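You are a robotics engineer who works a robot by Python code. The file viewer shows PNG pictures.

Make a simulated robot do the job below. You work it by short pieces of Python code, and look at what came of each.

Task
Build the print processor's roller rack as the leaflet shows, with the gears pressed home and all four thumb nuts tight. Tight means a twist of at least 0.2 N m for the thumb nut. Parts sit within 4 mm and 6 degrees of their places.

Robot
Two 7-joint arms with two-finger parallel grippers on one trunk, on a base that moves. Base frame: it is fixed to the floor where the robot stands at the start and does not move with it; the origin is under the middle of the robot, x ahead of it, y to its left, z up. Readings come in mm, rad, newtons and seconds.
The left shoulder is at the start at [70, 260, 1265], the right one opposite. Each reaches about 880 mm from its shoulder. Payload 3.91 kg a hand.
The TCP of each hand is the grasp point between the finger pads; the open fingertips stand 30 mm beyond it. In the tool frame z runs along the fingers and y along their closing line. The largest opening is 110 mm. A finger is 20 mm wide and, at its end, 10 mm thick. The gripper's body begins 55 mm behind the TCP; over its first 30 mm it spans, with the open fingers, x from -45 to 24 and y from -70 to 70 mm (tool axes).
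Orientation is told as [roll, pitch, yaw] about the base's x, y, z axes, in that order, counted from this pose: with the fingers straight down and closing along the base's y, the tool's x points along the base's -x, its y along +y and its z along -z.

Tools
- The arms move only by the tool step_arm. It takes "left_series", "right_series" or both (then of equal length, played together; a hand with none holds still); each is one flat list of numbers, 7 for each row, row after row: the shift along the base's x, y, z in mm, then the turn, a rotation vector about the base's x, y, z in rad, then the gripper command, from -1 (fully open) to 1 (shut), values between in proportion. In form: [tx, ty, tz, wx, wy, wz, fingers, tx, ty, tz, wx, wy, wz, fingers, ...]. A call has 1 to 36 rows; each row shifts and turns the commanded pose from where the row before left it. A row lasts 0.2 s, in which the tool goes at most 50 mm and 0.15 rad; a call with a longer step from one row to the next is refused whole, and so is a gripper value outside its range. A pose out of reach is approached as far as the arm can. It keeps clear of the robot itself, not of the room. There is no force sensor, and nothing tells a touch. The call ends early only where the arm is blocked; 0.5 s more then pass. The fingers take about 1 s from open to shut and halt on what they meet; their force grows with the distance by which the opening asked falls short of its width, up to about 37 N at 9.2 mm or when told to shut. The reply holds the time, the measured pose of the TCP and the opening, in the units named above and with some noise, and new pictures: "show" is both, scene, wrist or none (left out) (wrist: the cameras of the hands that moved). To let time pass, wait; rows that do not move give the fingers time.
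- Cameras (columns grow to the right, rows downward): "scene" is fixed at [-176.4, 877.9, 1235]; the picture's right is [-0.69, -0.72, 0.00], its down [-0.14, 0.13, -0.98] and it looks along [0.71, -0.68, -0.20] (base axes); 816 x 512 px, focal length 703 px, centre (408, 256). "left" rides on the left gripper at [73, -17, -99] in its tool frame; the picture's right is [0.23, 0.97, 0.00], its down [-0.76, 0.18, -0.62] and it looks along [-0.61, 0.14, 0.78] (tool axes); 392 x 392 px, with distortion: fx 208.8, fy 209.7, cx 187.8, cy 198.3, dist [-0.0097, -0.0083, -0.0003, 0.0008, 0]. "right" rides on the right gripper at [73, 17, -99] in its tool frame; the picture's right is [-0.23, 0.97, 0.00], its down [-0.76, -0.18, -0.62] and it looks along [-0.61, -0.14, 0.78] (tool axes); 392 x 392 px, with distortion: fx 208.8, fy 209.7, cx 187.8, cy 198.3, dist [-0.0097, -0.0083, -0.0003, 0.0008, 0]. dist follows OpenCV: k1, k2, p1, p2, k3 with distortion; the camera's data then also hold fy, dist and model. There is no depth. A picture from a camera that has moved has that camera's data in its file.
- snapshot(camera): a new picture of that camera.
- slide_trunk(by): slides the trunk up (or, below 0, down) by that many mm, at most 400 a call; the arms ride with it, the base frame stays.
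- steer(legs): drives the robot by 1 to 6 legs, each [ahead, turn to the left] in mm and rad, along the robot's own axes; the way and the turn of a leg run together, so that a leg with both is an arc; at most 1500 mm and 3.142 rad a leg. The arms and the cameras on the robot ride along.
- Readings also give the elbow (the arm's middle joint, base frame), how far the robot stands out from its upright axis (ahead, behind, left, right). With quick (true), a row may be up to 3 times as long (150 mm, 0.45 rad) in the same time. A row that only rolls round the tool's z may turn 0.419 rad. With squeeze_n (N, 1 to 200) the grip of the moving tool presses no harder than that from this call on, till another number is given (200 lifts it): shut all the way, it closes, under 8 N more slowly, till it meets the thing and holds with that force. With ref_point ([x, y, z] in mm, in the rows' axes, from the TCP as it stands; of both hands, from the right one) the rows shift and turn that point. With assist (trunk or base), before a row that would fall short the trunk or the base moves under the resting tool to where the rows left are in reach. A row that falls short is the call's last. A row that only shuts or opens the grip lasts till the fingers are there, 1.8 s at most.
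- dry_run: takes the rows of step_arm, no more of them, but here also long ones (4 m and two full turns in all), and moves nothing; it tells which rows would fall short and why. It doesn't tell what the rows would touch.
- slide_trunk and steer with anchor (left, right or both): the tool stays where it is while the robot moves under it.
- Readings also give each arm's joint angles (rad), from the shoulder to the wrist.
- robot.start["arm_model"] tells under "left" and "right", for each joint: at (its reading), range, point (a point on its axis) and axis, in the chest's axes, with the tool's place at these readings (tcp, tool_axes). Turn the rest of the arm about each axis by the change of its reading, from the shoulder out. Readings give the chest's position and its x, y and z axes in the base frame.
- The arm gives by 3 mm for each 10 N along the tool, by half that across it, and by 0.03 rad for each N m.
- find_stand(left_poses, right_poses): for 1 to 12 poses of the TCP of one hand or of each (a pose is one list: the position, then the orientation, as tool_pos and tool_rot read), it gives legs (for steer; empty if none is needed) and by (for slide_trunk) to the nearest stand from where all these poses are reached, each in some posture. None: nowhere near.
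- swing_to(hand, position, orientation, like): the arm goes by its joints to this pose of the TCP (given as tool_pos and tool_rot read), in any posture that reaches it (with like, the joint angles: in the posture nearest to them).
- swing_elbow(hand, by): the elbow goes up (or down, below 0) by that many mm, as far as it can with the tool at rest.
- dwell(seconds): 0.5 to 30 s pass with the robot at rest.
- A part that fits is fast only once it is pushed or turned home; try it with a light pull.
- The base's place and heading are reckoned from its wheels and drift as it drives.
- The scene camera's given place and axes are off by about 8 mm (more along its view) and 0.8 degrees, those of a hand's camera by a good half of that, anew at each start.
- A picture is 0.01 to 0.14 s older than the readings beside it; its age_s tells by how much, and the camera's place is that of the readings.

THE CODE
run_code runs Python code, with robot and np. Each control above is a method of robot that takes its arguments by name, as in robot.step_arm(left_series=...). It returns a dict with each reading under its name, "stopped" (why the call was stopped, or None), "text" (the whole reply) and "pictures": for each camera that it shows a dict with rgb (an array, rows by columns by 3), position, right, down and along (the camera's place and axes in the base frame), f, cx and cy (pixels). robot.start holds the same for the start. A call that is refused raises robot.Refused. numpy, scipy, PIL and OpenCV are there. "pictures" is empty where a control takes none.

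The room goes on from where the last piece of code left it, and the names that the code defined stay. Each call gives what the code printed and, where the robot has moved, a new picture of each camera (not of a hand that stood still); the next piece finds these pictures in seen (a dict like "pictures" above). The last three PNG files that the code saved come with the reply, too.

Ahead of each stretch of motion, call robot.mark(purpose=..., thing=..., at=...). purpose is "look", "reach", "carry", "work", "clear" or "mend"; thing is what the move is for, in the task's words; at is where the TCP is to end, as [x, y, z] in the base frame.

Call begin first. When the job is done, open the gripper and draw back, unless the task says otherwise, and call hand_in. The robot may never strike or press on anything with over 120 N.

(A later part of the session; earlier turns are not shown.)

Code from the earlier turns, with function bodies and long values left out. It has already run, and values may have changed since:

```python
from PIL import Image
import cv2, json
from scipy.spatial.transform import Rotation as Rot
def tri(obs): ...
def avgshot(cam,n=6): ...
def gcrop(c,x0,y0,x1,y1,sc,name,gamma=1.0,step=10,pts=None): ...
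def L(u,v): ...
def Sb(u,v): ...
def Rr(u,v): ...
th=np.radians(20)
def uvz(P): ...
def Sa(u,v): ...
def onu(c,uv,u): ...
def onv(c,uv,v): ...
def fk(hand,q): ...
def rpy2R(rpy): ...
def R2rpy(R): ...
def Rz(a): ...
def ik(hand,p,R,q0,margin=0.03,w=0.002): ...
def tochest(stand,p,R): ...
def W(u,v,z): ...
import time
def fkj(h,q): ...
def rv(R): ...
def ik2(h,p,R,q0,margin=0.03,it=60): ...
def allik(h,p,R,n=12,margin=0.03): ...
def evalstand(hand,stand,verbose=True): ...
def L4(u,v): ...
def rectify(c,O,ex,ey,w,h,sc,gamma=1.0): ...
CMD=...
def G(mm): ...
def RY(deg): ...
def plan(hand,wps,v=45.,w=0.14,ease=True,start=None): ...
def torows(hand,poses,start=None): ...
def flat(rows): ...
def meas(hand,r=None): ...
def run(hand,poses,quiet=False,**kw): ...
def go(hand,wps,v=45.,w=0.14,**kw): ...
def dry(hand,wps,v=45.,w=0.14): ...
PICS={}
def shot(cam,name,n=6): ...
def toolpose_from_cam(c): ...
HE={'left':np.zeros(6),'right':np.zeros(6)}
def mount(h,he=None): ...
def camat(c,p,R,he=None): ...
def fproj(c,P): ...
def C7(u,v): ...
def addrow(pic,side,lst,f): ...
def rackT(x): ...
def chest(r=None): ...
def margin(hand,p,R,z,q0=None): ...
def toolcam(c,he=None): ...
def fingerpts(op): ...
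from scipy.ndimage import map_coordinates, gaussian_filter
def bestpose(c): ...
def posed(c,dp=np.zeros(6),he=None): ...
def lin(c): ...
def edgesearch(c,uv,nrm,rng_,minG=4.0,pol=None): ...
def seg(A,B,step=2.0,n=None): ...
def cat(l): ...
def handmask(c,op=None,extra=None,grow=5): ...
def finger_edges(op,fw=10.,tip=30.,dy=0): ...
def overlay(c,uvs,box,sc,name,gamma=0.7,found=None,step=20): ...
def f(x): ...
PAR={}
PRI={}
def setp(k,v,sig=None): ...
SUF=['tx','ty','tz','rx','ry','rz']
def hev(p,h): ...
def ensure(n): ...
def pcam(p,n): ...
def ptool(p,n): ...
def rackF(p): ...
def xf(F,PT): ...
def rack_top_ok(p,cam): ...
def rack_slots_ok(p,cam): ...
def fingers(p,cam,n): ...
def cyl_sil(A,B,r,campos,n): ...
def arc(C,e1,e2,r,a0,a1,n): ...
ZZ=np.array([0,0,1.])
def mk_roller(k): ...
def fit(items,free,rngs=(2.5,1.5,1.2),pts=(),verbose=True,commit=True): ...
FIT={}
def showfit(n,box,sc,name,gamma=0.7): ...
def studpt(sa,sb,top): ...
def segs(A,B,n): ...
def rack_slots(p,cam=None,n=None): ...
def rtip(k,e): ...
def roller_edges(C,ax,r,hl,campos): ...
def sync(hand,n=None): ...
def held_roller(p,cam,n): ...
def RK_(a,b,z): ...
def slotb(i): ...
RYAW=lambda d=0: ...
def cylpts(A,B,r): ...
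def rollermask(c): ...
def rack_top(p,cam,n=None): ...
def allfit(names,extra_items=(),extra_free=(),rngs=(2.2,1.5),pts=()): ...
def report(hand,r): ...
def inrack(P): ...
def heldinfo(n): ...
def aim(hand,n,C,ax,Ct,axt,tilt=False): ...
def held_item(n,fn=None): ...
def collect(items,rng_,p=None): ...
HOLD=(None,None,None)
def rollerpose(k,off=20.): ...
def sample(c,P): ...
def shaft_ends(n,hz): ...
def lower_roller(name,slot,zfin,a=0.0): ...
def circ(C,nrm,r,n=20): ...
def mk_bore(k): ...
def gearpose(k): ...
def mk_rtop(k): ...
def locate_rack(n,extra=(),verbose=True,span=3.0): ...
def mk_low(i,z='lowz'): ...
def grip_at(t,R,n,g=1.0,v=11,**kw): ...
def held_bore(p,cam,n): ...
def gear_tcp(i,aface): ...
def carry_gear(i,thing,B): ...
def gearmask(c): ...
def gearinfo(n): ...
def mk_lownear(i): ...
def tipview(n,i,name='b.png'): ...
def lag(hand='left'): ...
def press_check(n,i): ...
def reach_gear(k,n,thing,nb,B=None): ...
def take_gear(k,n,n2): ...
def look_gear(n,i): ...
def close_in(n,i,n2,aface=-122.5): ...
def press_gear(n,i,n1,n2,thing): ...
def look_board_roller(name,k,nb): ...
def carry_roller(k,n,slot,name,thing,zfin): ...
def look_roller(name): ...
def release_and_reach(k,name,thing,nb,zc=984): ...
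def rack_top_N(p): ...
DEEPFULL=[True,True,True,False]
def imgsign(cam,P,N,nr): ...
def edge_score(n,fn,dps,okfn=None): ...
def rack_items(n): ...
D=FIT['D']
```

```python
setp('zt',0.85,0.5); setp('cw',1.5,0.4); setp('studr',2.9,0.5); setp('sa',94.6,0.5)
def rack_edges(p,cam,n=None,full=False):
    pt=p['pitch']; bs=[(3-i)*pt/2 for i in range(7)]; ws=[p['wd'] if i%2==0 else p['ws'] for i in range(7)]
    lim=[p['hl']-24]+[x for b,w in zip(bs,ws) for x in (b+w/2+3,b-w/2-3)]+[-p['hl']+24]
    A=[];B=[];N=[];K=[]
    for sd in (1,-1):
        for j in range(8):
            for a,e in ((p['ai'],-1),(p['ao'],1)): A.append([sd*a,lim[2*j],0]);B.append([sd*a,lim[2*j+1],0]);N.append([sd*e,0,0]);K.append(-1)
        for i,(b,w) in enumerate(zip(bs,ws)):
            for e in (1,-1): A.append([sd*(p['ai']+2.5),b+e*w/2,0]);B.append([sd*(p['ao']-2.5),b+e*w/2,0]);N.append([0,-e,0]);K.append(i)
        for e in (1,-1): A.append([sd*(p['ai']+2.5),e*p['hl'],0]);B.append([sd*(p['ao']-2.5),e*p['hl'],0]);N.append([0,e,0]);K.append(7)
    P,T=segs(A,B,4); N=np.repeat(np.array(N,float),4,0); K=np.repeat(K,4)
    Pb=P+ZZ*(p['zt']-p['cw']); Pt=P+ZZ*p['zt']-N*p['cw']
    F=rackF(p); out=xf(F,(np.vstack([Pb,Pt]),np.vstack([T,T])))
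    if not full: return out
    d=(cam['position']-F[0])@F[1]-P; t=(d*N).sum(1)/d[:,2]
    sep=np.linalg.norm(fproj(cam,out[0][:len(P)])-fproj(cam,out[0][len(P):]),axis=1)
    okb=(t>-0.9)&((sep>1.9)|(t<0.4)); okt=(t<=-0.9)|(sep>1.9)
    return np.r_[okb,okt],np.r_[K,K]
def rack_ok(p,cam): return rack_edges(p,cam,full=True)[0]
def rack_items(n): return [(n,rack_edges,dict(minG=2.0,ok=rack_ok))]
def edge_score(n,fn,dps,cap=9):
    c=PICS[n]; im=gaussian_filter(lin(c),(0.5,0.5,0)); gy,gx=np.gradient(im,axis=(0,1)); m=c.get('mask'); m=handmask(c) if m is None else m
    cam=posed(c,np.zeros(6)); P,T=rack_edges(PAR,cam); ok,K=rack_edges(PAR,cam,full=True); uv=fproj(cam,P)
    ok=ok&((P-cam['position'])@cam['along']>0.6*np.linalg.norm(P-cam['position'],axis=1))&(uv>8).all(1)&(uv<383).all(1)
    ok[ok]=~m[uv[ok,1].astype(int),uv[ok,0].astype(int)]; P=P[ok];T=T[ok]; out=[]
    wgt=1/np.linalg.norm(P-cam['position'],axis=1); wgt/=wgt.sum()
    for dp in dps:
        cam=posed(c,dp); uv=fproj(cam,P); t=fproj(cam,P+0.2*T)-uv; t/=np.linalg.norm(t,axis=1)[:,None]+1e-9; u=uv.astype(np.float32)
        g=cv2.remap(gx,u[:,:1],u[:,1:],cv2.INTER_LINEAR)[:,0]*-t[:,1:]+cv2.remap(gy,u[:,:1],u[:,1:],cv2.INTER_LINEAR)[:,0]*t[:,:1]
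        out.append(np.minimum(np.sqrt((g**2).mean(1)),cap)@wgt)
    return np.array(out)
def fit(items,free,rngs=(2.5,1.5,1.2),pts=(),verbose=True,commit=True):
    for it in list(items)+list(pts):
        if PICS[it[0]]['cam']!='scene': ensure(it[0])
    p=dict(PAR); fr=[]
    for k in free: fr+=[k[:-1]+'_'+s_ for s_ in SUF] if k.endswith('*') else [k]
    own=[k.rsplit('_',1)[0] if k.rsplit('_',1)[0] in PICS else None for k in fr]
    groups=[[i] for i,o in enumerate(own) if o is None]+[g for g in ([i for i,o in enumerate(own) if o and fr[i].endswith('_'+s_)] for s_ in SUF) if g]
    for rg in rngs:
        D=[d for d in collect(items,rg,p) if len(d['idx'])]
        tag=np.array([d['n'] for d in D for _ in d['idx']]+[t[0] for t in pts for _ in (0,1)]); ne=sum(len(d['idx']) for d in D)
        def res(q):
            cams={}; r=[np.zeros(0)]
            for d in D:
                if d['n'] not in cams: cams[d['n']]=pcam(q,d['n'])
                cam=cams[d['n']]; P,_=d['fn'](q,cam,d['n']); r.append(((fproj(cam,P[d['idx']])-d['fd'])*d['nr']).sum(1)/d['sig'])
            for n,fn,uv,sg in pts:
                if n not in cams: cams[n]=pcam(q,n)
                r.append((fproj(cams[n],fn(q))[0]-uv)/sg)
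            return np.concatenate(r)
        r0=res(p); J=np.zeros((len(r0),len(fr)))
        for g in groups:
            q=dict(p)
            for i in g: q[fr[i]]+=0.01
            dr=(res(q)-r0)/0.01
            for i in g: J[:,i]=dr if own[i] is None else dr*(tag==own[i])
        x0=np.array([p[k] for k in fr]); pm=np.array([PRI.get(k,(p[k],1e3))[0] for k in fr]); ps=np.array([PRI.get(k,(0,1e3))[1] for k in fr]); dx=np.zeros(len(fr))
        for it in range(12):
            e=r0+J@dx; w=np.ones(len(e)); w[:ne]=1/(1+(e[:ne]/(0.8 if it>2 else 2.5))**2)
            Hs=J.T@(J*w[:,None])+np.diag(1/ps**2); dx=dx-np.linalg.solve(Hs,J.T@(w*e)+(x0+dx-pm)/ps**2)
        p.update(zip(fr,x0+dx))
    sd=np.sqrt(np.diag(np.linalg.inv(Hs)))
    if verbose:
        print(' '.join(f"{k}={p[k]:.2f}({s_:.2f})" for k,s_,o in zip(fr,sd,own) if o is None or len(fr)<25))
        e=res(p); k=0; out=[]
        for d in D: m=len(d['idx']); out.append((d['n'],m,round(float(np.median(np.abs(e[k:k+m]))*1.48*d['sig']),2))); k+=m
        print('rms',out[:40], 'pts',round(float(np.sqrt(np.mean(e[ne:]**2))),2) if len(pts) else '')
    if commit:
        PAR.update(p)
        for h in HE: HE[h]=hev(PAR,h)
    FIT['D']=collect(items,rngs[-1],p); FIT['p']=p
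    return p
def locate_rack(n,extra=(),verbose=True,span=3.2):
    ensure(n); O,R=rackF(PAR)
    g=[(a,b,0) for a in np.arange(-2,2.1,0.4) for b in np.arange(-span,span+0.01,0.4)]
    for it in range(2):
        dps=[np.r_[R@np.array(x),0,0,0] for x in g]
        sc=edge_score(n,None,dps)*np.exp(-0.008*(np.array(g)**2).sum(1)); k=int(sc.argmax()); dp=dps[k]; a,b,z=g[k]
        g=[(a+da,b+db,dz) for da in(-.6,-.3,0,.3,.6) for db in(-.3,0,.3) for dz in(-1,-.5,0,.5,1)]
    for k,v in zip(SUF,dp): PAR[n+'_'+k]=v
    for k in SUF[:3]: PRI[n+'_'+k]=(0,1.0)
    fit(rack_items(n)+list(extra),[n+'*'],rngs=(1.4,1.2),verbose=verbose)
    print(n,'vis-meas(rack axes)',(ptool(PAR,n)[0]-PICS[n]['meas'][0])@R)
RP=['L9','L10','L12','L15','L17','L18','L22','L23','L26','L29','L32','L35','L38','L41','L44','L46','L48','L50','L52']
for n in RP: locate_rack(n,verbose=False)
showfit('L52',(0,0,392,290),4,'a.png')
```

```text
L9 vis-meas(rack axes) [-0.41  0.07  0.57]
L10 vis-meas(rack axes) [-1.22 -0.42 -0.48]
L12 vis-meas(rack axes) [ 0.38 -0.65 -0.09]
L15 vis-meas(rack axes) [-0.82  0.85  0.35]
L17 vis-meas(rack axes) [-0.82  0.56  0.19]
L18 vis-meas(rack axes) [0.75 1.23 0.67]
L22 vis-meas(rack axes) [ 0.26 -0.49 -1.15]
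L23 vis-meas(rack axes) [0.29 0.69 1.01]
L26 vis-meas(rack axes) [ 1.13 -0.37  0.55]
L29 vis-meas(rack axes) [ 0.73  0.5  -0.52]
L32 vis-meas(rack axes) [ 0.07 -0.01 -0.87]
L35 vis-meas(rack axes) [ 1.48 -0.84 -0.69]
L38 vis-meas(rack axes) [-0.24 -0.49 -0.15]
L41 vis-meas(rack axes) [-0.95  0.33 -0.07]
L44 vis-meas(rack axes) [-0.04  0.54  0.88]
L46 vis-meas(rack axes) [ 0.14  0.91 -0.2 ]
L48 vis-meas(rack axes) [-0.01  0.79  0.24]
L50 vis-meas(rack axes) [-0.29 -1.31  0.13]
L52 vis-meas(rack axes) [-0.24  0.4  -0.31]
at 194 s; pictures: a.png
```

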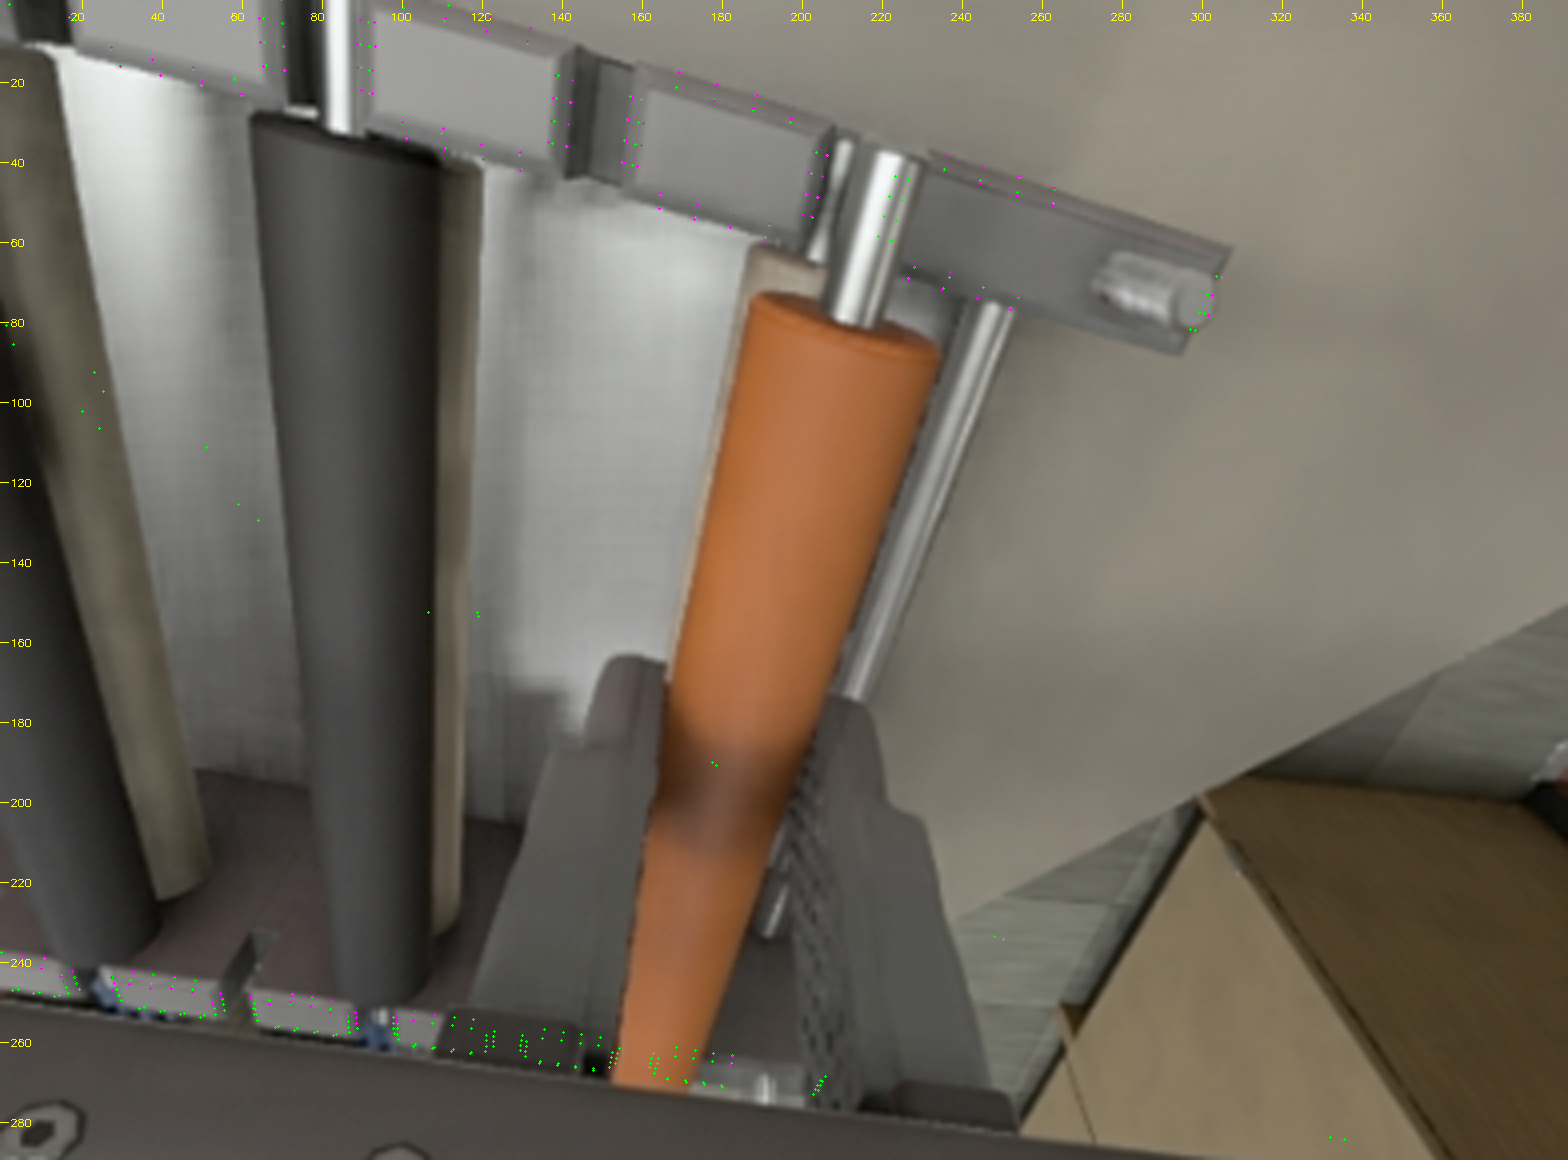

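```python
STUDS={'FL':(1,1),'FR':(1,-1),'NL':(-1,1),'NR':(-1,-1)}
def studtop(k,p=None):
    p=p or PAR; O,R=rackF(p); sa,sb=STUDS[k]; return O+R@np.array([sa*p['sa'],sb*p['sb'],p['sh']])
def mk_stud(k):
    def fn(p,cam,n=None):
        C=studtop(k,p); return cat([circ(C,ZZ,p['studr'],16),cyl_sil(C-ZZ*20,C-ZZ*3,p['studR'],cam['position'],8)])
    return fn
setp('studr',2.7,0.5); setp('studR',3.8,0.5); PRI['sb']=(135.3,2); PRI['sh']=(25.5,2)
stud_its=[(n,mk_stud(k),dict(minG=3)) for n,k in (('L9','FL'),('L10','FL'),('L46','FL'),('L3','FL'),('L17','FR'),('L18','FR'),('L52','FR'),('L22','NL'),('L23','NL'),('L26','NL'),('L41','NR'),('L44','NR'))]
fit(stud_its,['sa','sb','sh','studr','studR'],rngs=(3,2))
t0=time.time()
allp=RP+['L1','L2','L3','L4']
for n in RP:
    for k in SUF[:3]: PRI[n+'_'+k]=(0,0.7)
items=sum([rack_items(n) for n in allp],[])+[(n,fingers,dict(nomask=True,sig=0.8)) for n in ('L1','L2','L3','L4','L19','L20')]+stud_its+[(n,mk_roller(k)) for n in('L4','L5','L6') for k in ('r1','r3','r4')]
fit(items,['left*','ru','rv','rz','ryaw','fw','fdy','hl','ai','ao','pitch','wd','ws','cw','sa','sb','sh','studr','studR','rollr','rollhl','rollz']+[k+s_ for k in('r1','r3','r4') for s_ in('u','v','yaw')]+[n+'*' for n in allp+['L5','L6']],rngs=(1.4,1.2)); print(time.time()-t0)
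ims=[]
for n,k in (('L10','FL'),('L18','FR'),('L22','NL'),('L41','NR'),('L46','FL'),('L52','FR'),('L26','NL'),('L44','NR')):
    cam=pcam(PAR,n); u,v=fproj(cam,studtop(k)-ZZ*8)[0]; x0=int(np.clip(u-30,0,332));y0=int(np.clip(v-30,0,332))
    overlay(PICS[n],fproj(cam,mk_stud(k)(PAR,cam)[0]),(x0,y0,x0+60,y0+60),6,'t.png',0.7,step=0); ims.append(np.array(Image.open('t.png')))
Image.fromarray(np.vstack([np.hstack(ims[:4]),np.hstack(ims[4:])])).save('a.png')
import os; os.remove('t.png')
fit([held_item('L52')],['hy','hz','hyaw','hpit'],rngs=(2,1.5)); heldinfo('L52')
```

```text
sa=94.54(0.02) sb=134.85(0.03) sh=25.65(0.06) studr=2.83(0.02) studR=2.94(0.02)
rms [('L9', 31, 0.73), ('L10', 32, 0.33), ('L46', 32, 1.2), ('L3', 25, 2.31), ('L17', 29, 0.76), ('L18', 24, 0.74), ('L52', 32, 1.05), ('L22', 28, 1.37), ('L23', 31, 0.41), ('L26', 22, 0.63), ('L41', 30, 0.65), ('L44', 30, 1.37)] pts 
left_tx=4.32(0.18) left_ty=2.44(0.12) left_tz=10.20(0.29) left_rx=-4.13(0.49) left_ry=7.74(0.71) left_rz=-1.99(0.90) ru=693.15(0.21) rv=-533.27(0.17) rz=936.75(0.35) ryaw=-5.90(0.05) fw=9.70(0.08) fdy=0.27(0.08) hl=149.76(0.20) ai=87.86(0.11) ao=101.76(0.12) pitch=65.78(0.08) wd=8.92(0.03) ws=6.99(0.03) cw=1.71(0.01) sa=94.81(0.12) sb=134.68(0.17) sh=25.54(0.10) studr=2.85(0.02) studR=2.95(0.02) rollr=11.72(0.08) rollhl=86.68(0.53) rollz=870.02(1.21) r1u=644.69(0.72) r1v=-227.64(0.47) r1yaw=0.35(0.11) r3u=644.09(0.75) r3v=-135.64(0.56) r3yaw=0.37(0.10) r4u=643.23(0.77) r4v=-89.27(0.79) r4yaw=0.61(0.10)
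rms [('L9', 106, 0.19), ('L10', 75, 0.29), ('L12', 177, 0.31), ('L15', 180, 0.33), ('L17', 82, 0.3), ('L18', 66, 0.33), ('L22', 100, 0.46), ('L23', 85, 0.29), ('L26', 82, 0.36), ('L29', 138, 0.48), ('L32', 120, 0.35), ('L35', 141, 0.34), ('L38', 119, 0.52), ('L41', 89, 0.39), ('L44', 70, 0.41), ('L46', 127, 0.45), ('L48', 196, 0.32), ('L50', 176, 0.37), ('L52', 142, 0.33), ('L1', 145, 0.63), ('L2', 223, 0.34), ('L3', 291, 0.38), ('L4', 40, 0.26), ('L1', 64, 0.21), ('L2', 63, 0.21), ('L3', 48, 0.31), ('L4', 64, 0.4), ('L19', 63, 0.48), ('L20', 63, 0.41), ('L9', 31, 0.39), ('L10', 31, 0.23), ('L46', 31, 0.83), ('L3', 24, 0.43), ('L17', 29, 0.51), ('L18', 22, 0.3), ('L52', 28, 0.73), ('L22', 28, 0.25), ('L23', 30, 0.36), ('L26', 22, 0.61), ('L41', 29, 0.27)] pts 
1.599503755569458
hy=-0.06(0.12) hz=23.15(0.47) hyaw=2.82(1.47) hpit=-0.14(2.67)
rms [('L52', 36, 0.43)] pts 
roller centre in rack [ -2.12 -99.43  17.42] far [ 92.88 -99.22  17.65] near [-97.12 -99.65  17.19]
at 194 s; pictures: a.png
```

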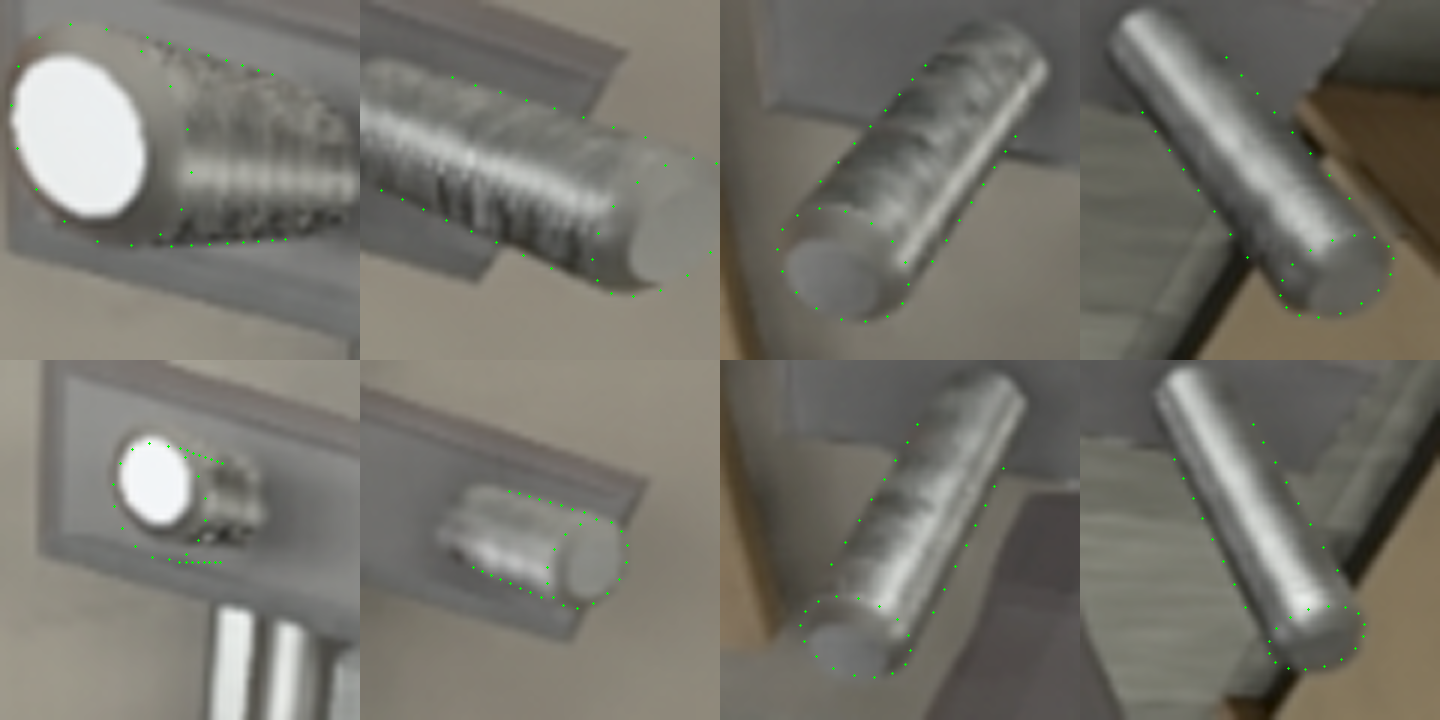

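```python
PAR['rollhl']=85.8
lower_roller('L52',3,-8.3,a=-0.8)
setp('bz0',858.3,0.7)
for k,v,sg in [('gLp',85.7,1),('gWp',15.5,1),('gtp',2.5,1),('gLr',102,3),('gTr',2.9,0.5),('ghr',17,3),('gLt',30,3),('ght',42,4)]: setp(k,v,sg)
for k,(u,v,y) in dict(G1=(697.5,-278.5,-6.3),G2=(774.5,-126,90.1),G3=(926.6,-182.5,89.8)).items(): setp(k+'u',u,3);setp(k+'v',v,3);setp(k+'yaw',y,2)
def guide_local(p):
    Lp,Wp,tp,Lr,T,hr,Lt,ht=[p[k] for k in('gLp','gWp','gtp','gLr','gTr','ghr','gLt','ght')]
    A=[];B=[];tag=[]
    def add(a,b,n,t):
        A.append(seg(a,b,n=n)); tag.extend([t]*n)
    for s_ in (1,-1):
        add([-Lp+3,s_*Wp,tp],[Lp-3,s_*Wp,tp],24,'plate')
        add([-Lt+2,s_*T,ht],[Lt-2,s_*T,ht],12,'tab')
        for e in (1,-1):
            add([e*Lp,s_*(T+1.5),tp],[e*Lp,s_*(Wp-1.5),tp],5,'pend')
            add([e*(Lt+3),s_*T,hr],[e*(Lr-2),s_*T,hr],10,'rib')
        add([s_*Lr,-T+1,hr],[s_*Lr,T-1,hr],3,'rend'); add([s_*Lt,-T+1,ht],[s_*Lt,T-1,ht],3,'tend')
    return cat(A),np.array(tag)
def guide_boxes(p):
    Lp,Wp,tp,Lr,T,hr,Lt,ht=[p[k] for k in('gLp','gWp','gtp','gLr','gTr','ghr','gLt','ght')]
    return [([-Lr,-T,0],[Lr,T,hr]),([-Lt,-T,0],[Lt,T,ht]),([-Lp,-Wp,0],[Lp,Wp,tp])]
def unoccluded(Pl,cl,boxes,eps=0.5):
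    ok=np.ones(len(Pl),bool); d=cl-Pl
    for lo,hi in boxes:
        lo=np.array(lo)+eps;hi=np.array(hi)-eps
        with np.errstate(divide='ignore',invalid='ignore'):
            t0=(lo-Pl)/d;t1=(hi-Pl)/d
        tn=np.minimum(t0,t1).max(1);tf=np.maximum(t0,t1).min(1); ok&=~((tf>tn)&(tf>0)&(tn<1))
    return ok
def guideF(p,k): return W(p[k+'u'],p[k+'v'],p['bz0']),Rz(th+np.radians(p[k+'yaw']))
def guide_item(n,Ff,**o):
    fn=lambda p,cam,n=None: xf(Ff(p),guide_local(p)[0])
    def ok(p,cam):
        O,R=Ff(p); return unoccluded(guide_local(p)[0][0],(cam['position']-O)@R,guide_boxes(p))
    return (n,fn,dict(ok=ok,minG=4,**o))
def GI(n,k): return guide_item(n,lambda p:guideF(p,k))
gp=[('L4','G1'),('L5','G1'),('L45','G1'),('L47','G1'),('L4','G2'),('L33','G3'),('L39','G3'),('L19','G3')]
GP=['gLp','gWp','gtp','gLr','gTr','ghr','gLt','ght']
fit([GI(*a) for a in gp],GP+[k+s_ for k in('G1','G2','G3') for s_ in('u','v','yaw')],rngs=(4,3,2))
fit([GI(*a) for a in gp],GP+[k+s_ for k in('G1','G2','G3') for s_ in('u','v','yaw')]+['L33*','L39*','L45*','L47*'],rngs=(2,1.5))
showfit('L33',(70,20,392,160),5,'a.png'); showfit('L45',(190,0,392,230),5,'b.png')
```

```text
roller centre in rack [ -2.12 -99.43  17.42] far [ 92.88 -99.22  17.65] near [-97.12 -99.65  17.19]
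left t=195.4 at [ 706.5  -634.18  951.  ] err [ 1.17 -2.51  1.22] rot-err(mrad) [1. 4. 8.] open 23.0 q [ 1.46  0.16 -1.95  1.15 -1.16  0.06  0.01] chestz 1365.7 stopped None
roller by readings [  1.38 -99.03  -8.81]
gLp=87.00(0.11) gWp=16.14(0.04) gtp=0.79(0.18) gLr=102.28(0.16) gTr=2.36(0.03) ghr=15.35(0.15) gLt=29.39(0.09) ght=36.85(0.14) G1u=698.09(0.11) G1v=-278.90(0.09) G1yaw=-6.53(0.05) G2u=774.13(0.08) G2v=-125.55(0.16) G2yaw=89.93(0.08) G3u=926.41(0.03) G3v=-182.90(0.08) G3yaw=89.92(0.03)
rms [('L4', 113, 0.5), ('L5', 94, 0.47), ('L45', 77, 0.35), ('L47', 60, 0.87), ('L4', 73, 0.22), ('L33', 142, 0.4), ('L39', 108, 0.88), ('L19', 60, 0.15)] pts 
gLp=86.49(0.18) gWp=16.19(0.04) gtp=1.69(0.34) gLr=101.48(0.22) gTr=2.39(0.03) ghr=16.41(0.32) gLt=29.08(0.10) ght=37.69(0.27) G1u=697.78(0.14) G1v=-278.17(0.19) G1yaw=-6.37(0.06) G2u=774.17(0.08) G2v=-125.96(0.19) G2yaw=89.86(0.08) G3u=926.39(0.08) G3v=-182.89(0.18) G3yaw=89.86(0.05)
rms [('L4', 112, 0.18), ('L5', 93, 0.24), ('L45', 78, 0.13), ('L47', 60, 0.26), ('L4', 73, 0.24), ('L33', 141, 0.34), ('L39', 108, 0.35), ('L19', 60, 0.3)] pts
at 195 s; pictures: scene, left, a.png, b.png
```

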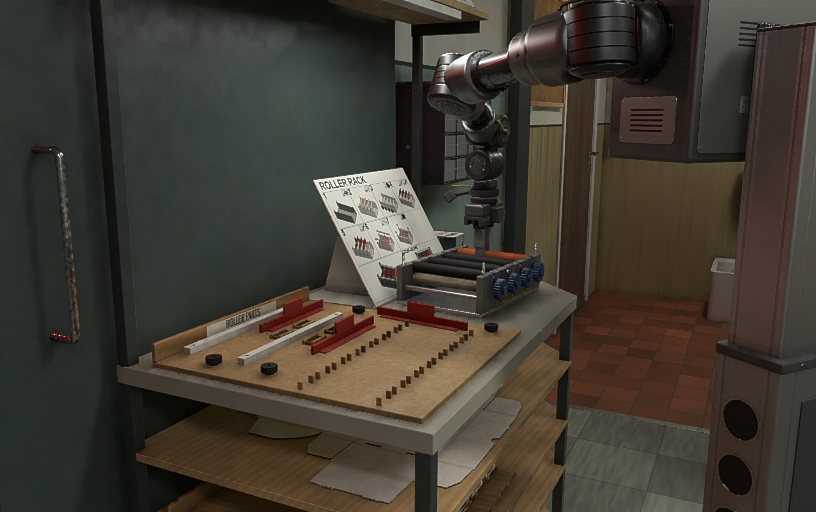

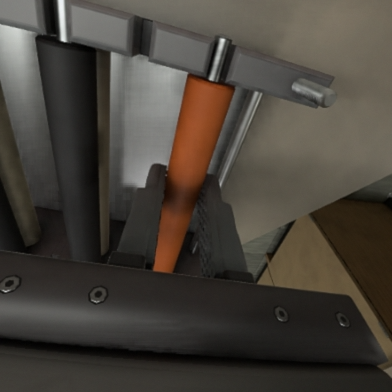

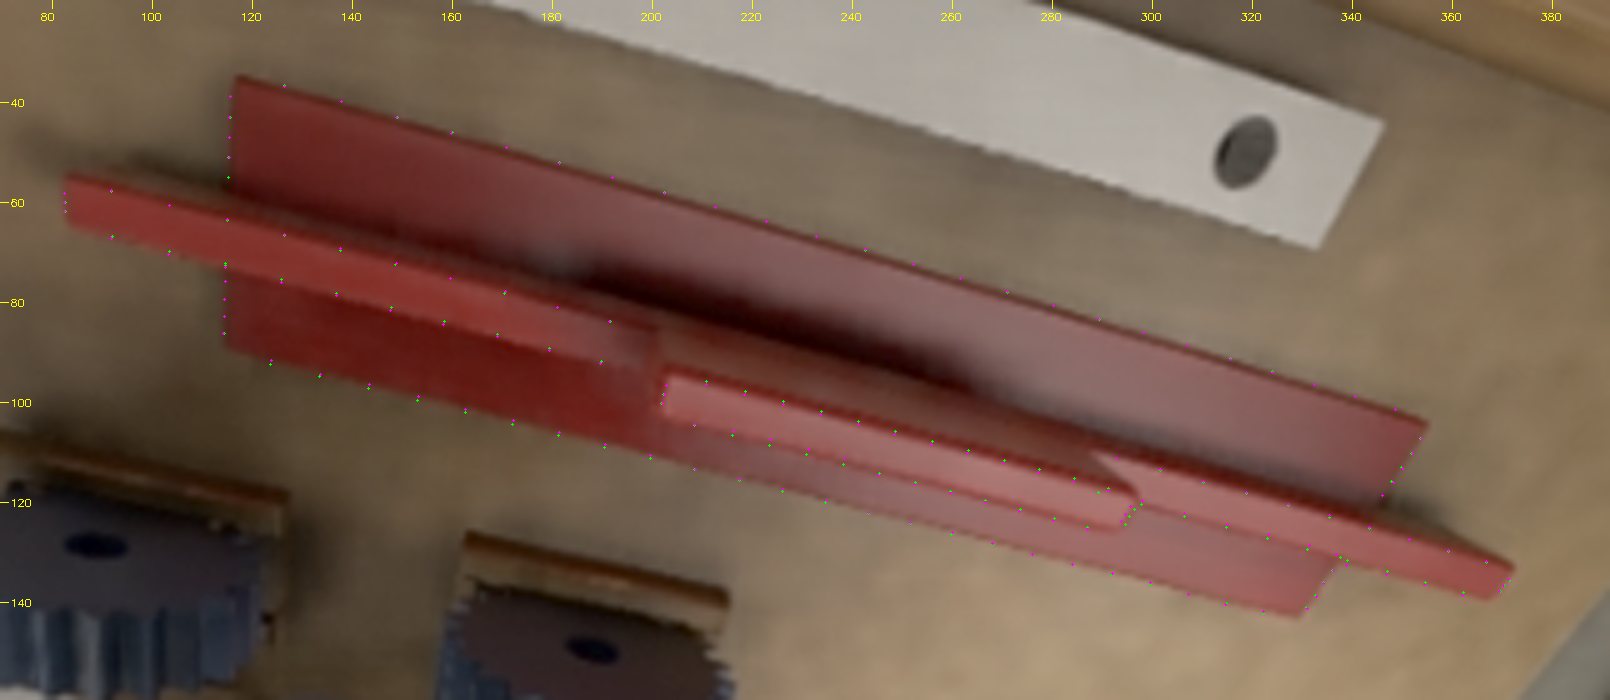

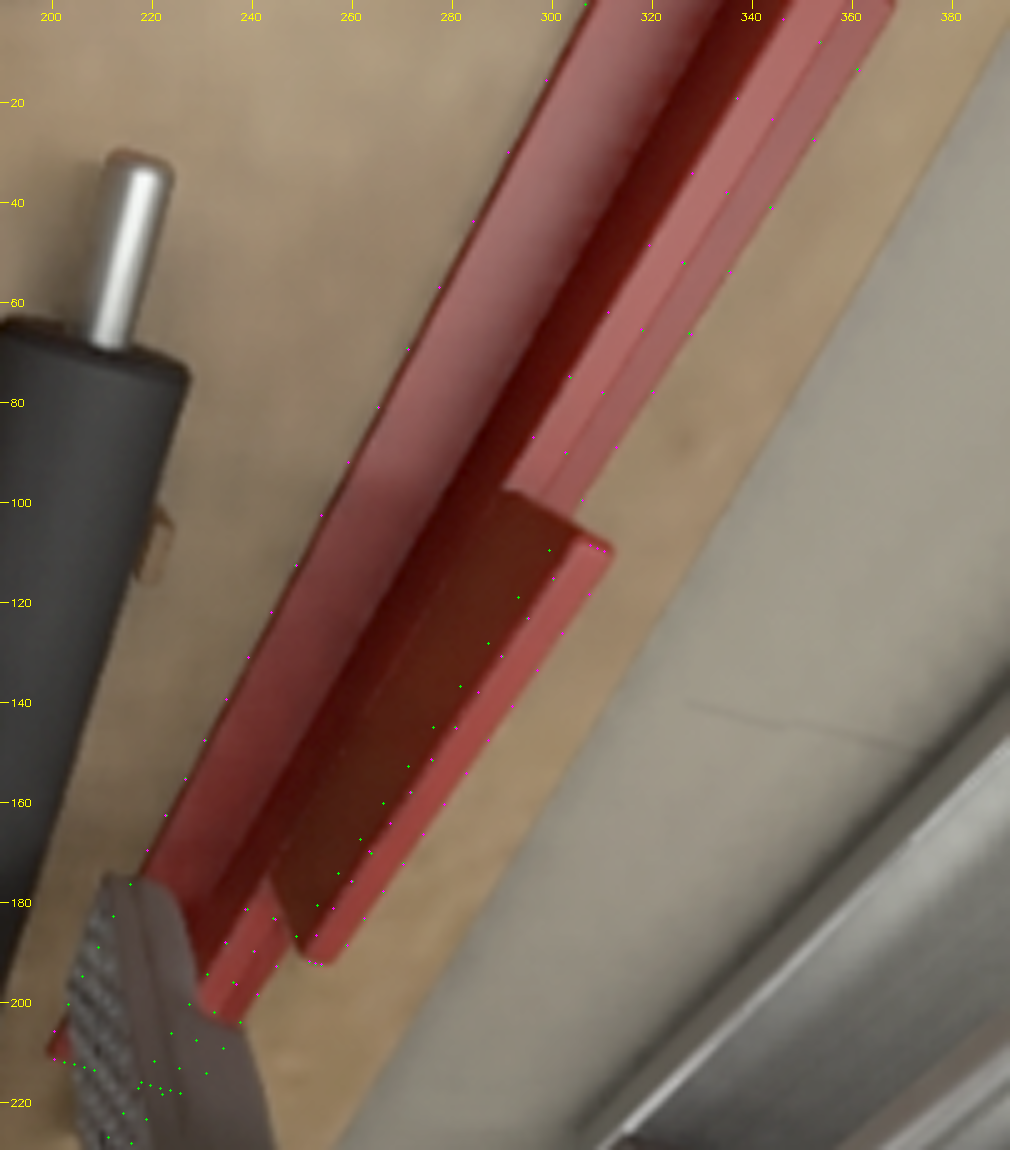

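```python
GOFF=18.; GZ=44.
def guidepose(k):
    O,R=guideF(PAR,k); return O+R@np.array([GOFF,0,GZ]),RY(-180+PAR[k+'yaw'])
def look_board_guide(n,k):
    c=shot('left',n); ensure(n)
    for s_ in('u','v'): PRI[k+s_]=(PAR[k+s_],3)
    fit([GI(n,k)],[k+'u',k+'v',k+'yaw'],rngs=(5,3,1.5)); print('tool-target',uvz(ptool(PAR,n)[0]-guidepose(k)[0])); showfit(n,(0,0,392,290),3,'a.png')
p=CMD['left']['p'].copy(); robot.mark(purpose='clear',thing='orange roller',at=list(np.r_[p[:2],984]))
go('left',[(None,None,G(36)),(np.r_[p[:2],984],None,None,20)],quiet=True)
t,R=guidepose('G1'); robot.mark(purpose='reach',thing='first guide',at=list(t)); t=t-W(-0.7,-0.7,-0.5)
go('left',[(RK_(20,150,48),None,G(26)),(t+W(0,-35,58),R,G(22),35),(t+W(0,-6,48),None,None,20),(t+[0,0,34],None,None,8),HOLD])
look_board_guide('L53','G1')
```

```text
left t=199.7 at [ 715.89 -280.04  938.3 ] err [-0.48 -0.57  1.5 ] rot-err(mrad) [ 2. -4.  5.] open 22.1 q [ 1.41  1.09 -2.02  1.99 -1.05 -0.3  -0.19] chestz 1366.8 stopped None
G1u=698.45(0.09) G1v=-278.34(0.08) G1yaw=-6.52(0.08)
rms [('L53', 117, 0.33)] pts 
tool-target [-0.39  0.6  36.12]
at 200 s; pictures: scene, left, a.png
```

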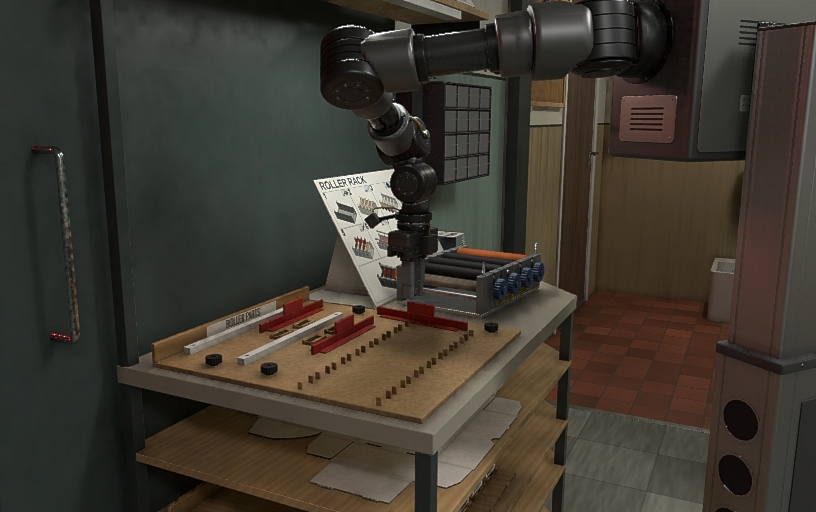

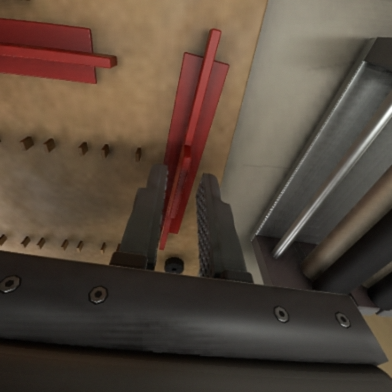

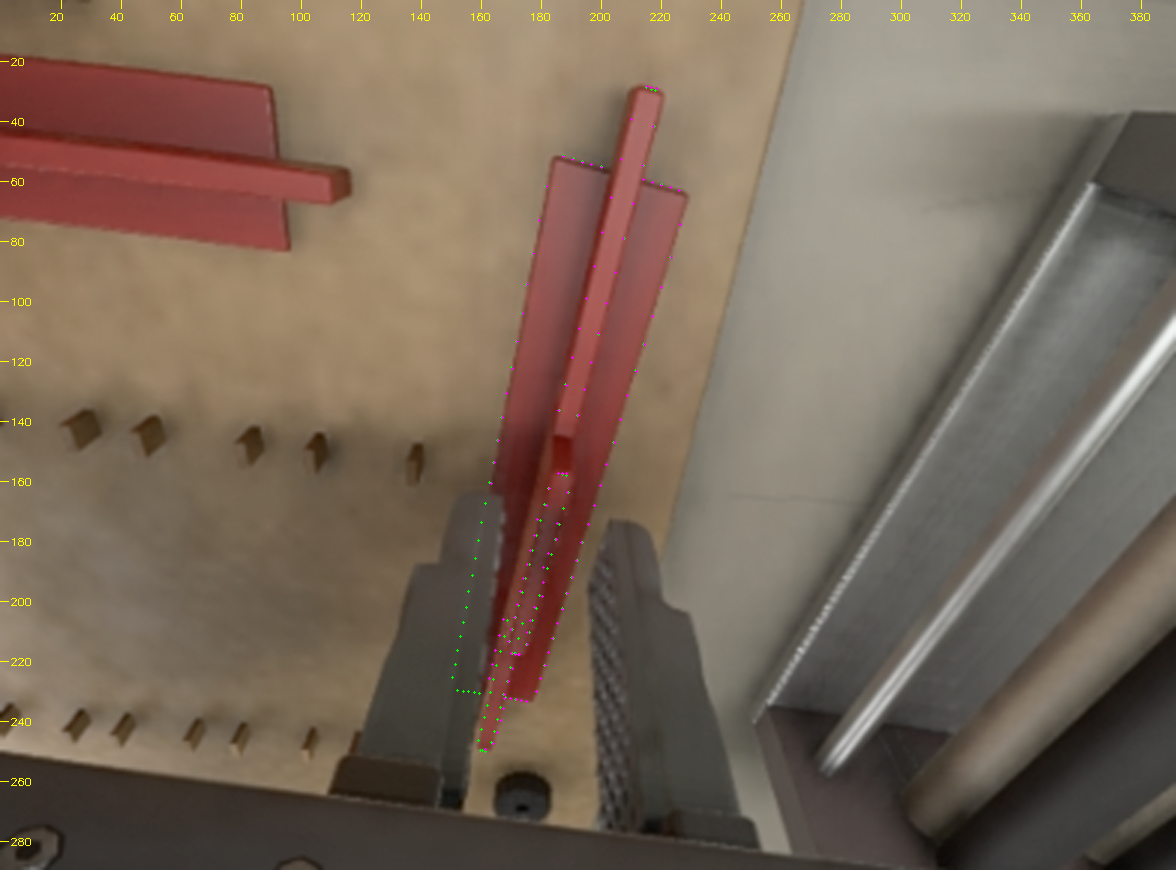

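```python
def heldguideF(n):
    def F(p):
        t,R=ptool(p,n); Rl=Rot.from_rotvec([p['qrx']/1000,p['qry']/1000,p['qrz']/1000]).as_matrix()@np.diag([1,-1,-1.])
        return t+R@np.array([p['qx'],p['qy'],p['qz']]),R@Rl
    return F
def boxpts(lo,hi): return np.array([[x,y,z] for x in(lo[0],hi[0]) for y in(lo[1],hi[1]) for z in(lo[2],hi[2])],float)
def guidemask(c):
    c['mask']=handmask(c,extra=[boxpts(*b)*[1,-1,-1]+[PAR['qx'],PAR['qy'],PAR['qz']] for b in guide_boxes(PAR)])
def guideinfo(n):
    O,R=heldguideF(n)(PAR); ax=R[:,0]; print('guide centre',inrack(O),'far',inrack(O+95*ax),'near',inrack(O-95*ax)); return O,ax
def fit_held_guide(n,rngs=(4,2,1.5)):
    fit([guide_item(n,heldguideF(n),mask=handmask(PICS[n],grow=3))],['qx','qy','qz','qrx','qry','qrz'],rngs=rngs)
def take_guide(k,n,n2):
    t,R=guidepose(k); grip_at(t,R,n,v=12)
    c=shot('left',n2); ensure(n2); tt,RR=ptool(PAR,n2); q=RR.T@(guideF(PAR,k)[0]-tt); print('expected',q)
    for kk,v,sg in [('qx',q[0],1.5),('qy',0,0.3),('qz',q[2],0.7),('qrx',0,3),('qry',0,3),('qrz',0,3)]: setp(kk,v,sg)
    fit_held_guide(n2)
def look_guide(n):
    c=shot('left',n); fit_held_guide(n,(2,1.5)); D=FIT['D']; guidemask(c); locate_rack(n); FIT['D']+=D; guideinfo(n); showfit(n,(0,0,392,290),4,'a.png')
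def guideb(j): return (1-j)*PAR['pitch']
def carry_guide(j,pre,thing,B):
    b=guideb(j); a=-PAR['qx']; z=PAR['qz']
    robot.mark(purpose='carry',thing=thing,at=list(RK_(a,b,z-16.5)))
    wps=pre+[(RK_(a,160,z+38)-B,RYAW(),None),(RK_(a,110,z+38)-B,None,None),(RK_(a,b+10,z+30)-B,None,None,40),(RK_(a,b,z+20)-B,None,None,16),(RK_(a,b,z+7)-B,None,None,6),HOLD]
    print(dry('left',wps)); go('left',wps)
take_guide('G1','L53','L54')
p=CMD['left']['p'].copy()
carry_guide(2,[(p+[0,0,30],None,None,16),(p+W(0,-20,90),None,None,32)],'first guide',W(-0.7,-1.2,0.5))
look_guide('L55'); print(guideb(2))
```

```text
left t=202.3 at [ 717.51 -283.5   900.8 ] err [-0.89 -1.85  0.74] rot-err(mrad) [-1. -4. -1.] open 5.6 q [ 1.32  1.04 -2.02  1.89 -0.96 -0.32 -0.26] chestz 1366.8 stopped None
grip offset [ 1.22 -2.86 -1.38]
expected [-19.89  -3.58  42.45]
qx=-20.28(0.09) qy=0.12(0.14) qz=42.81(0.50) qrx=-0.15(2.80) qry=-0.59(2.93) qrz=2.35(1.96)
rms [('L54', 53, 0.27)] pts 
every row is in reach
left t=206.2 at [ 707.88 -602.33  986.1 ] err [ 0.61 -2.74  0.04] rot-err(mrad) [-1. -2.  6.] open 5.6 q [ 1.54  0.27 -1.92  1.38 -1.21  0.03  0.1 ] chestz 1358.2 stopped None
qx=-20.37(0.10) qy=0.00(0.14) qz=43.04(0.54) qrx=0.20(2.86) qry=-0.94(2.95) qrz=0.05(1.98)
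rms [('L55', 52, 0.51)] pts 
L55_tx=-0.53(0.06) L55_ty=-0.33(0.09) L55_tz=0.49(0.12) L55_rx=0.48(1.23) L55_ry=0.21(0.77) L55_rz=0.62(0.48)
rms [('L55', 221, 0.3)] pts 
L55 vis-meas(rack axes) [-0.37 -0.36  0.89]
guide centre [  1.09 -67.74   7.16] far [ 96.08 -67.04   7.25] near [-93.91 -68.44   7.08]
-65.78425827312827
at 206 s; pictures: scene, left, a.png
```

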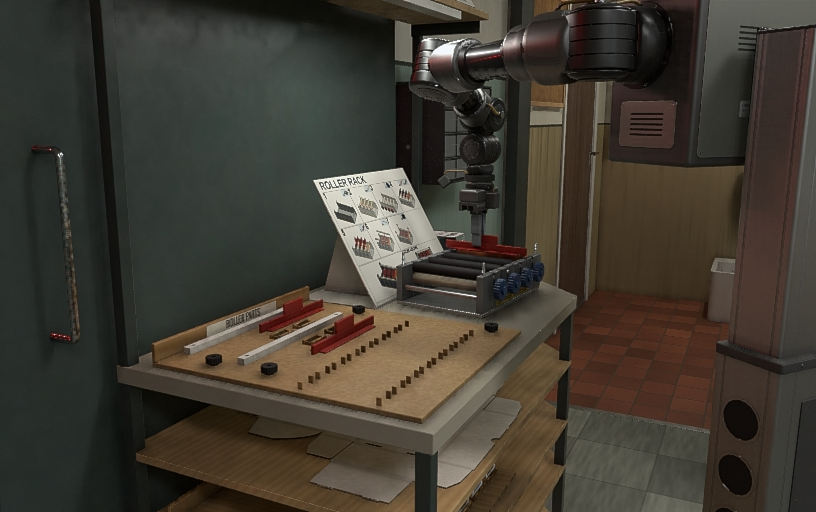

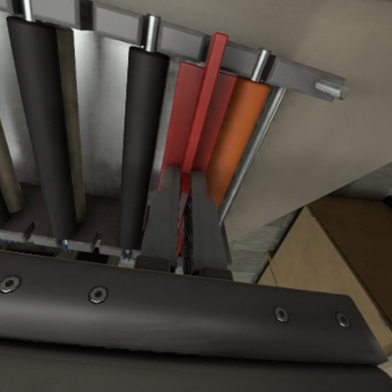

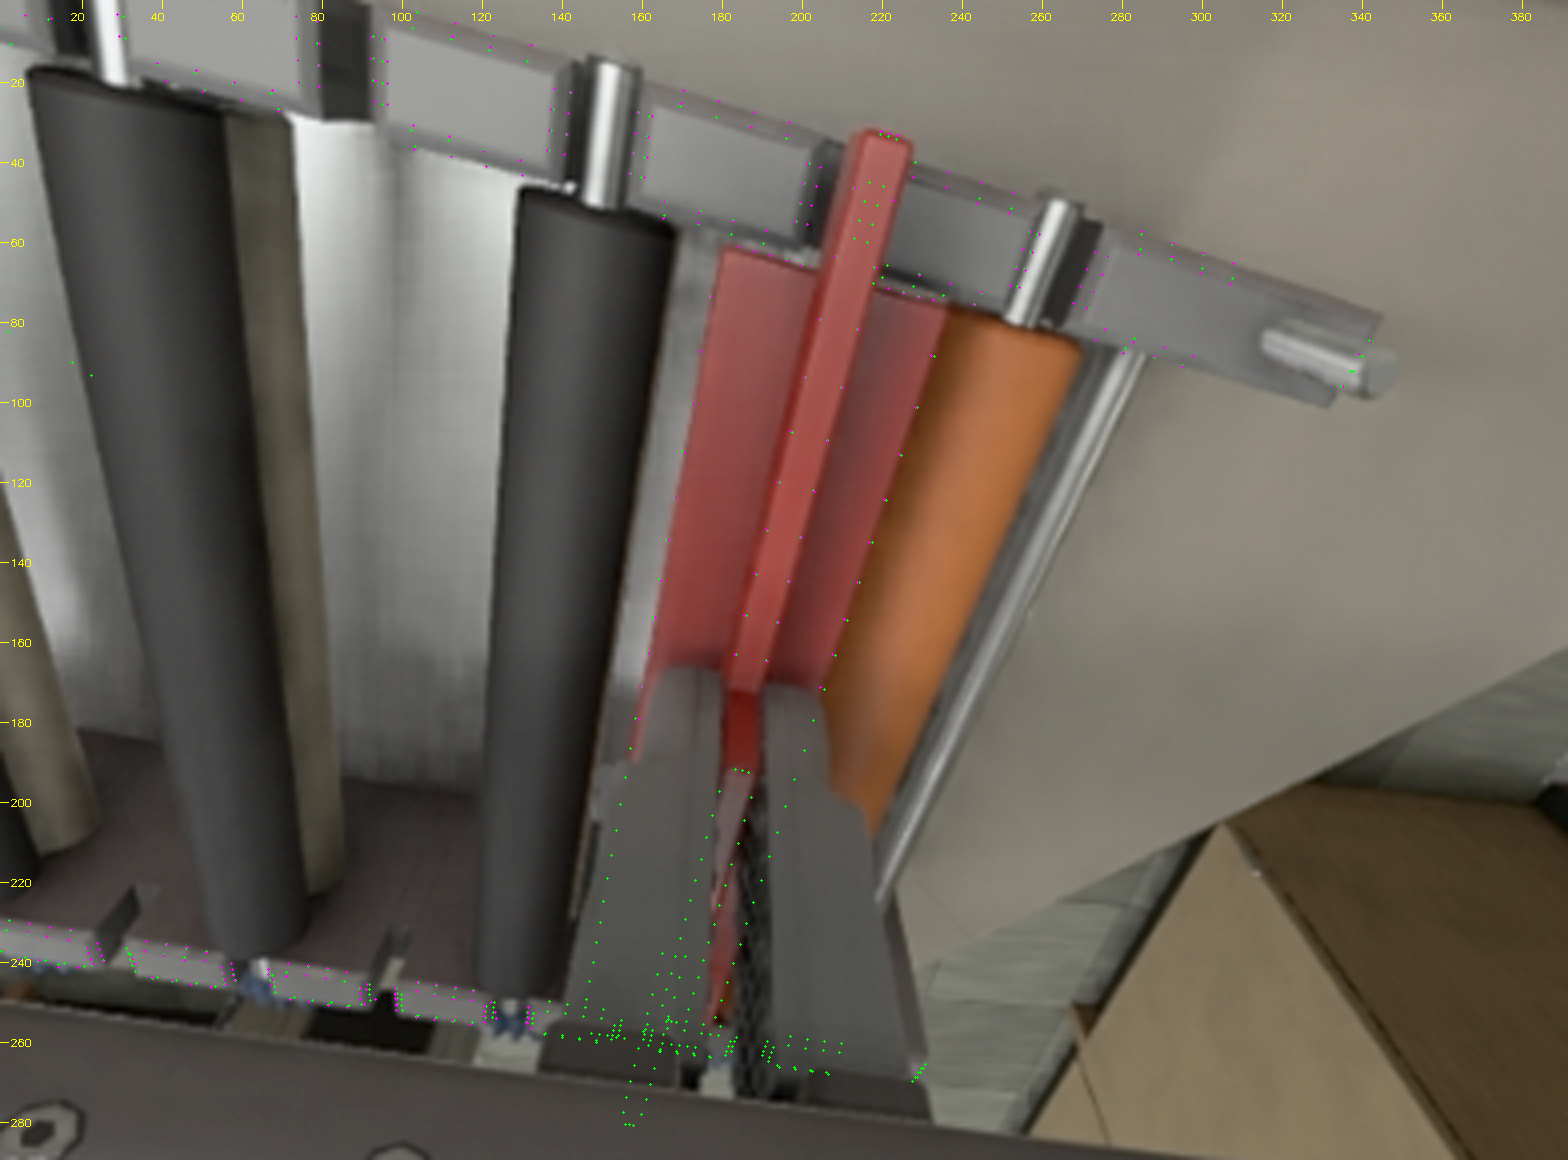

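```python
def align_guide(n,j,z,n2):
    C,ax=guideinfo(n); p1,R1_=aim('left',n,C,ax,RK_(-0.3,guideb(j),z),rackF(PAR)[1][:,0])
    go('left',[(p1,R1_,None,3),HOLD]); look_guide(n2); print(guideb(j))
align_guide('L55',2,3.5,'L56')
```

```text
guide centre [  1.09 -67.74   7.16] far [ 96.08 -67.04   7.25] near [-93.91 -68.44   7.08]
left t=207.2 at [ 706.79 -600.66  983.8 ] err [ 0.71 -3.01  1.41] rot-err(mrad) [-3. -6.  5.] open 5.6 q [ 1.53  0.28 -1.94  1.38 -1.19  0.03  0.1 ] chestz 1363.0 stopped None
qx=-20.30(0.10) qy=0.06(0.14) qz=42.44(0.54) qrx=-1.18(2.88) qry=-0.76(2.95) qrz=-0.86(1.95)
rms [('L56', 53, 0.5)] pts 
L56_tx=-0.43(0.06) L56_ty=0.28(0.09) L56_tz=-0.13(0.11) L56_rx=0.49(1.23) L56_ry=1.72(0.80) L56_rz=1.29(0.48)
rms [('L56', 223, 0.32)] pts 
L56 vis-meas(rack axes) [-0.94  0.79 -0.52]
guide centre [ -0.62 -64.95   4.03] far [ 94.38 -64.96   4.25] near [-95.62 -64.93   3.81]
-65.78425827312827
at 207 s; pictures: scene, left, a.png
```

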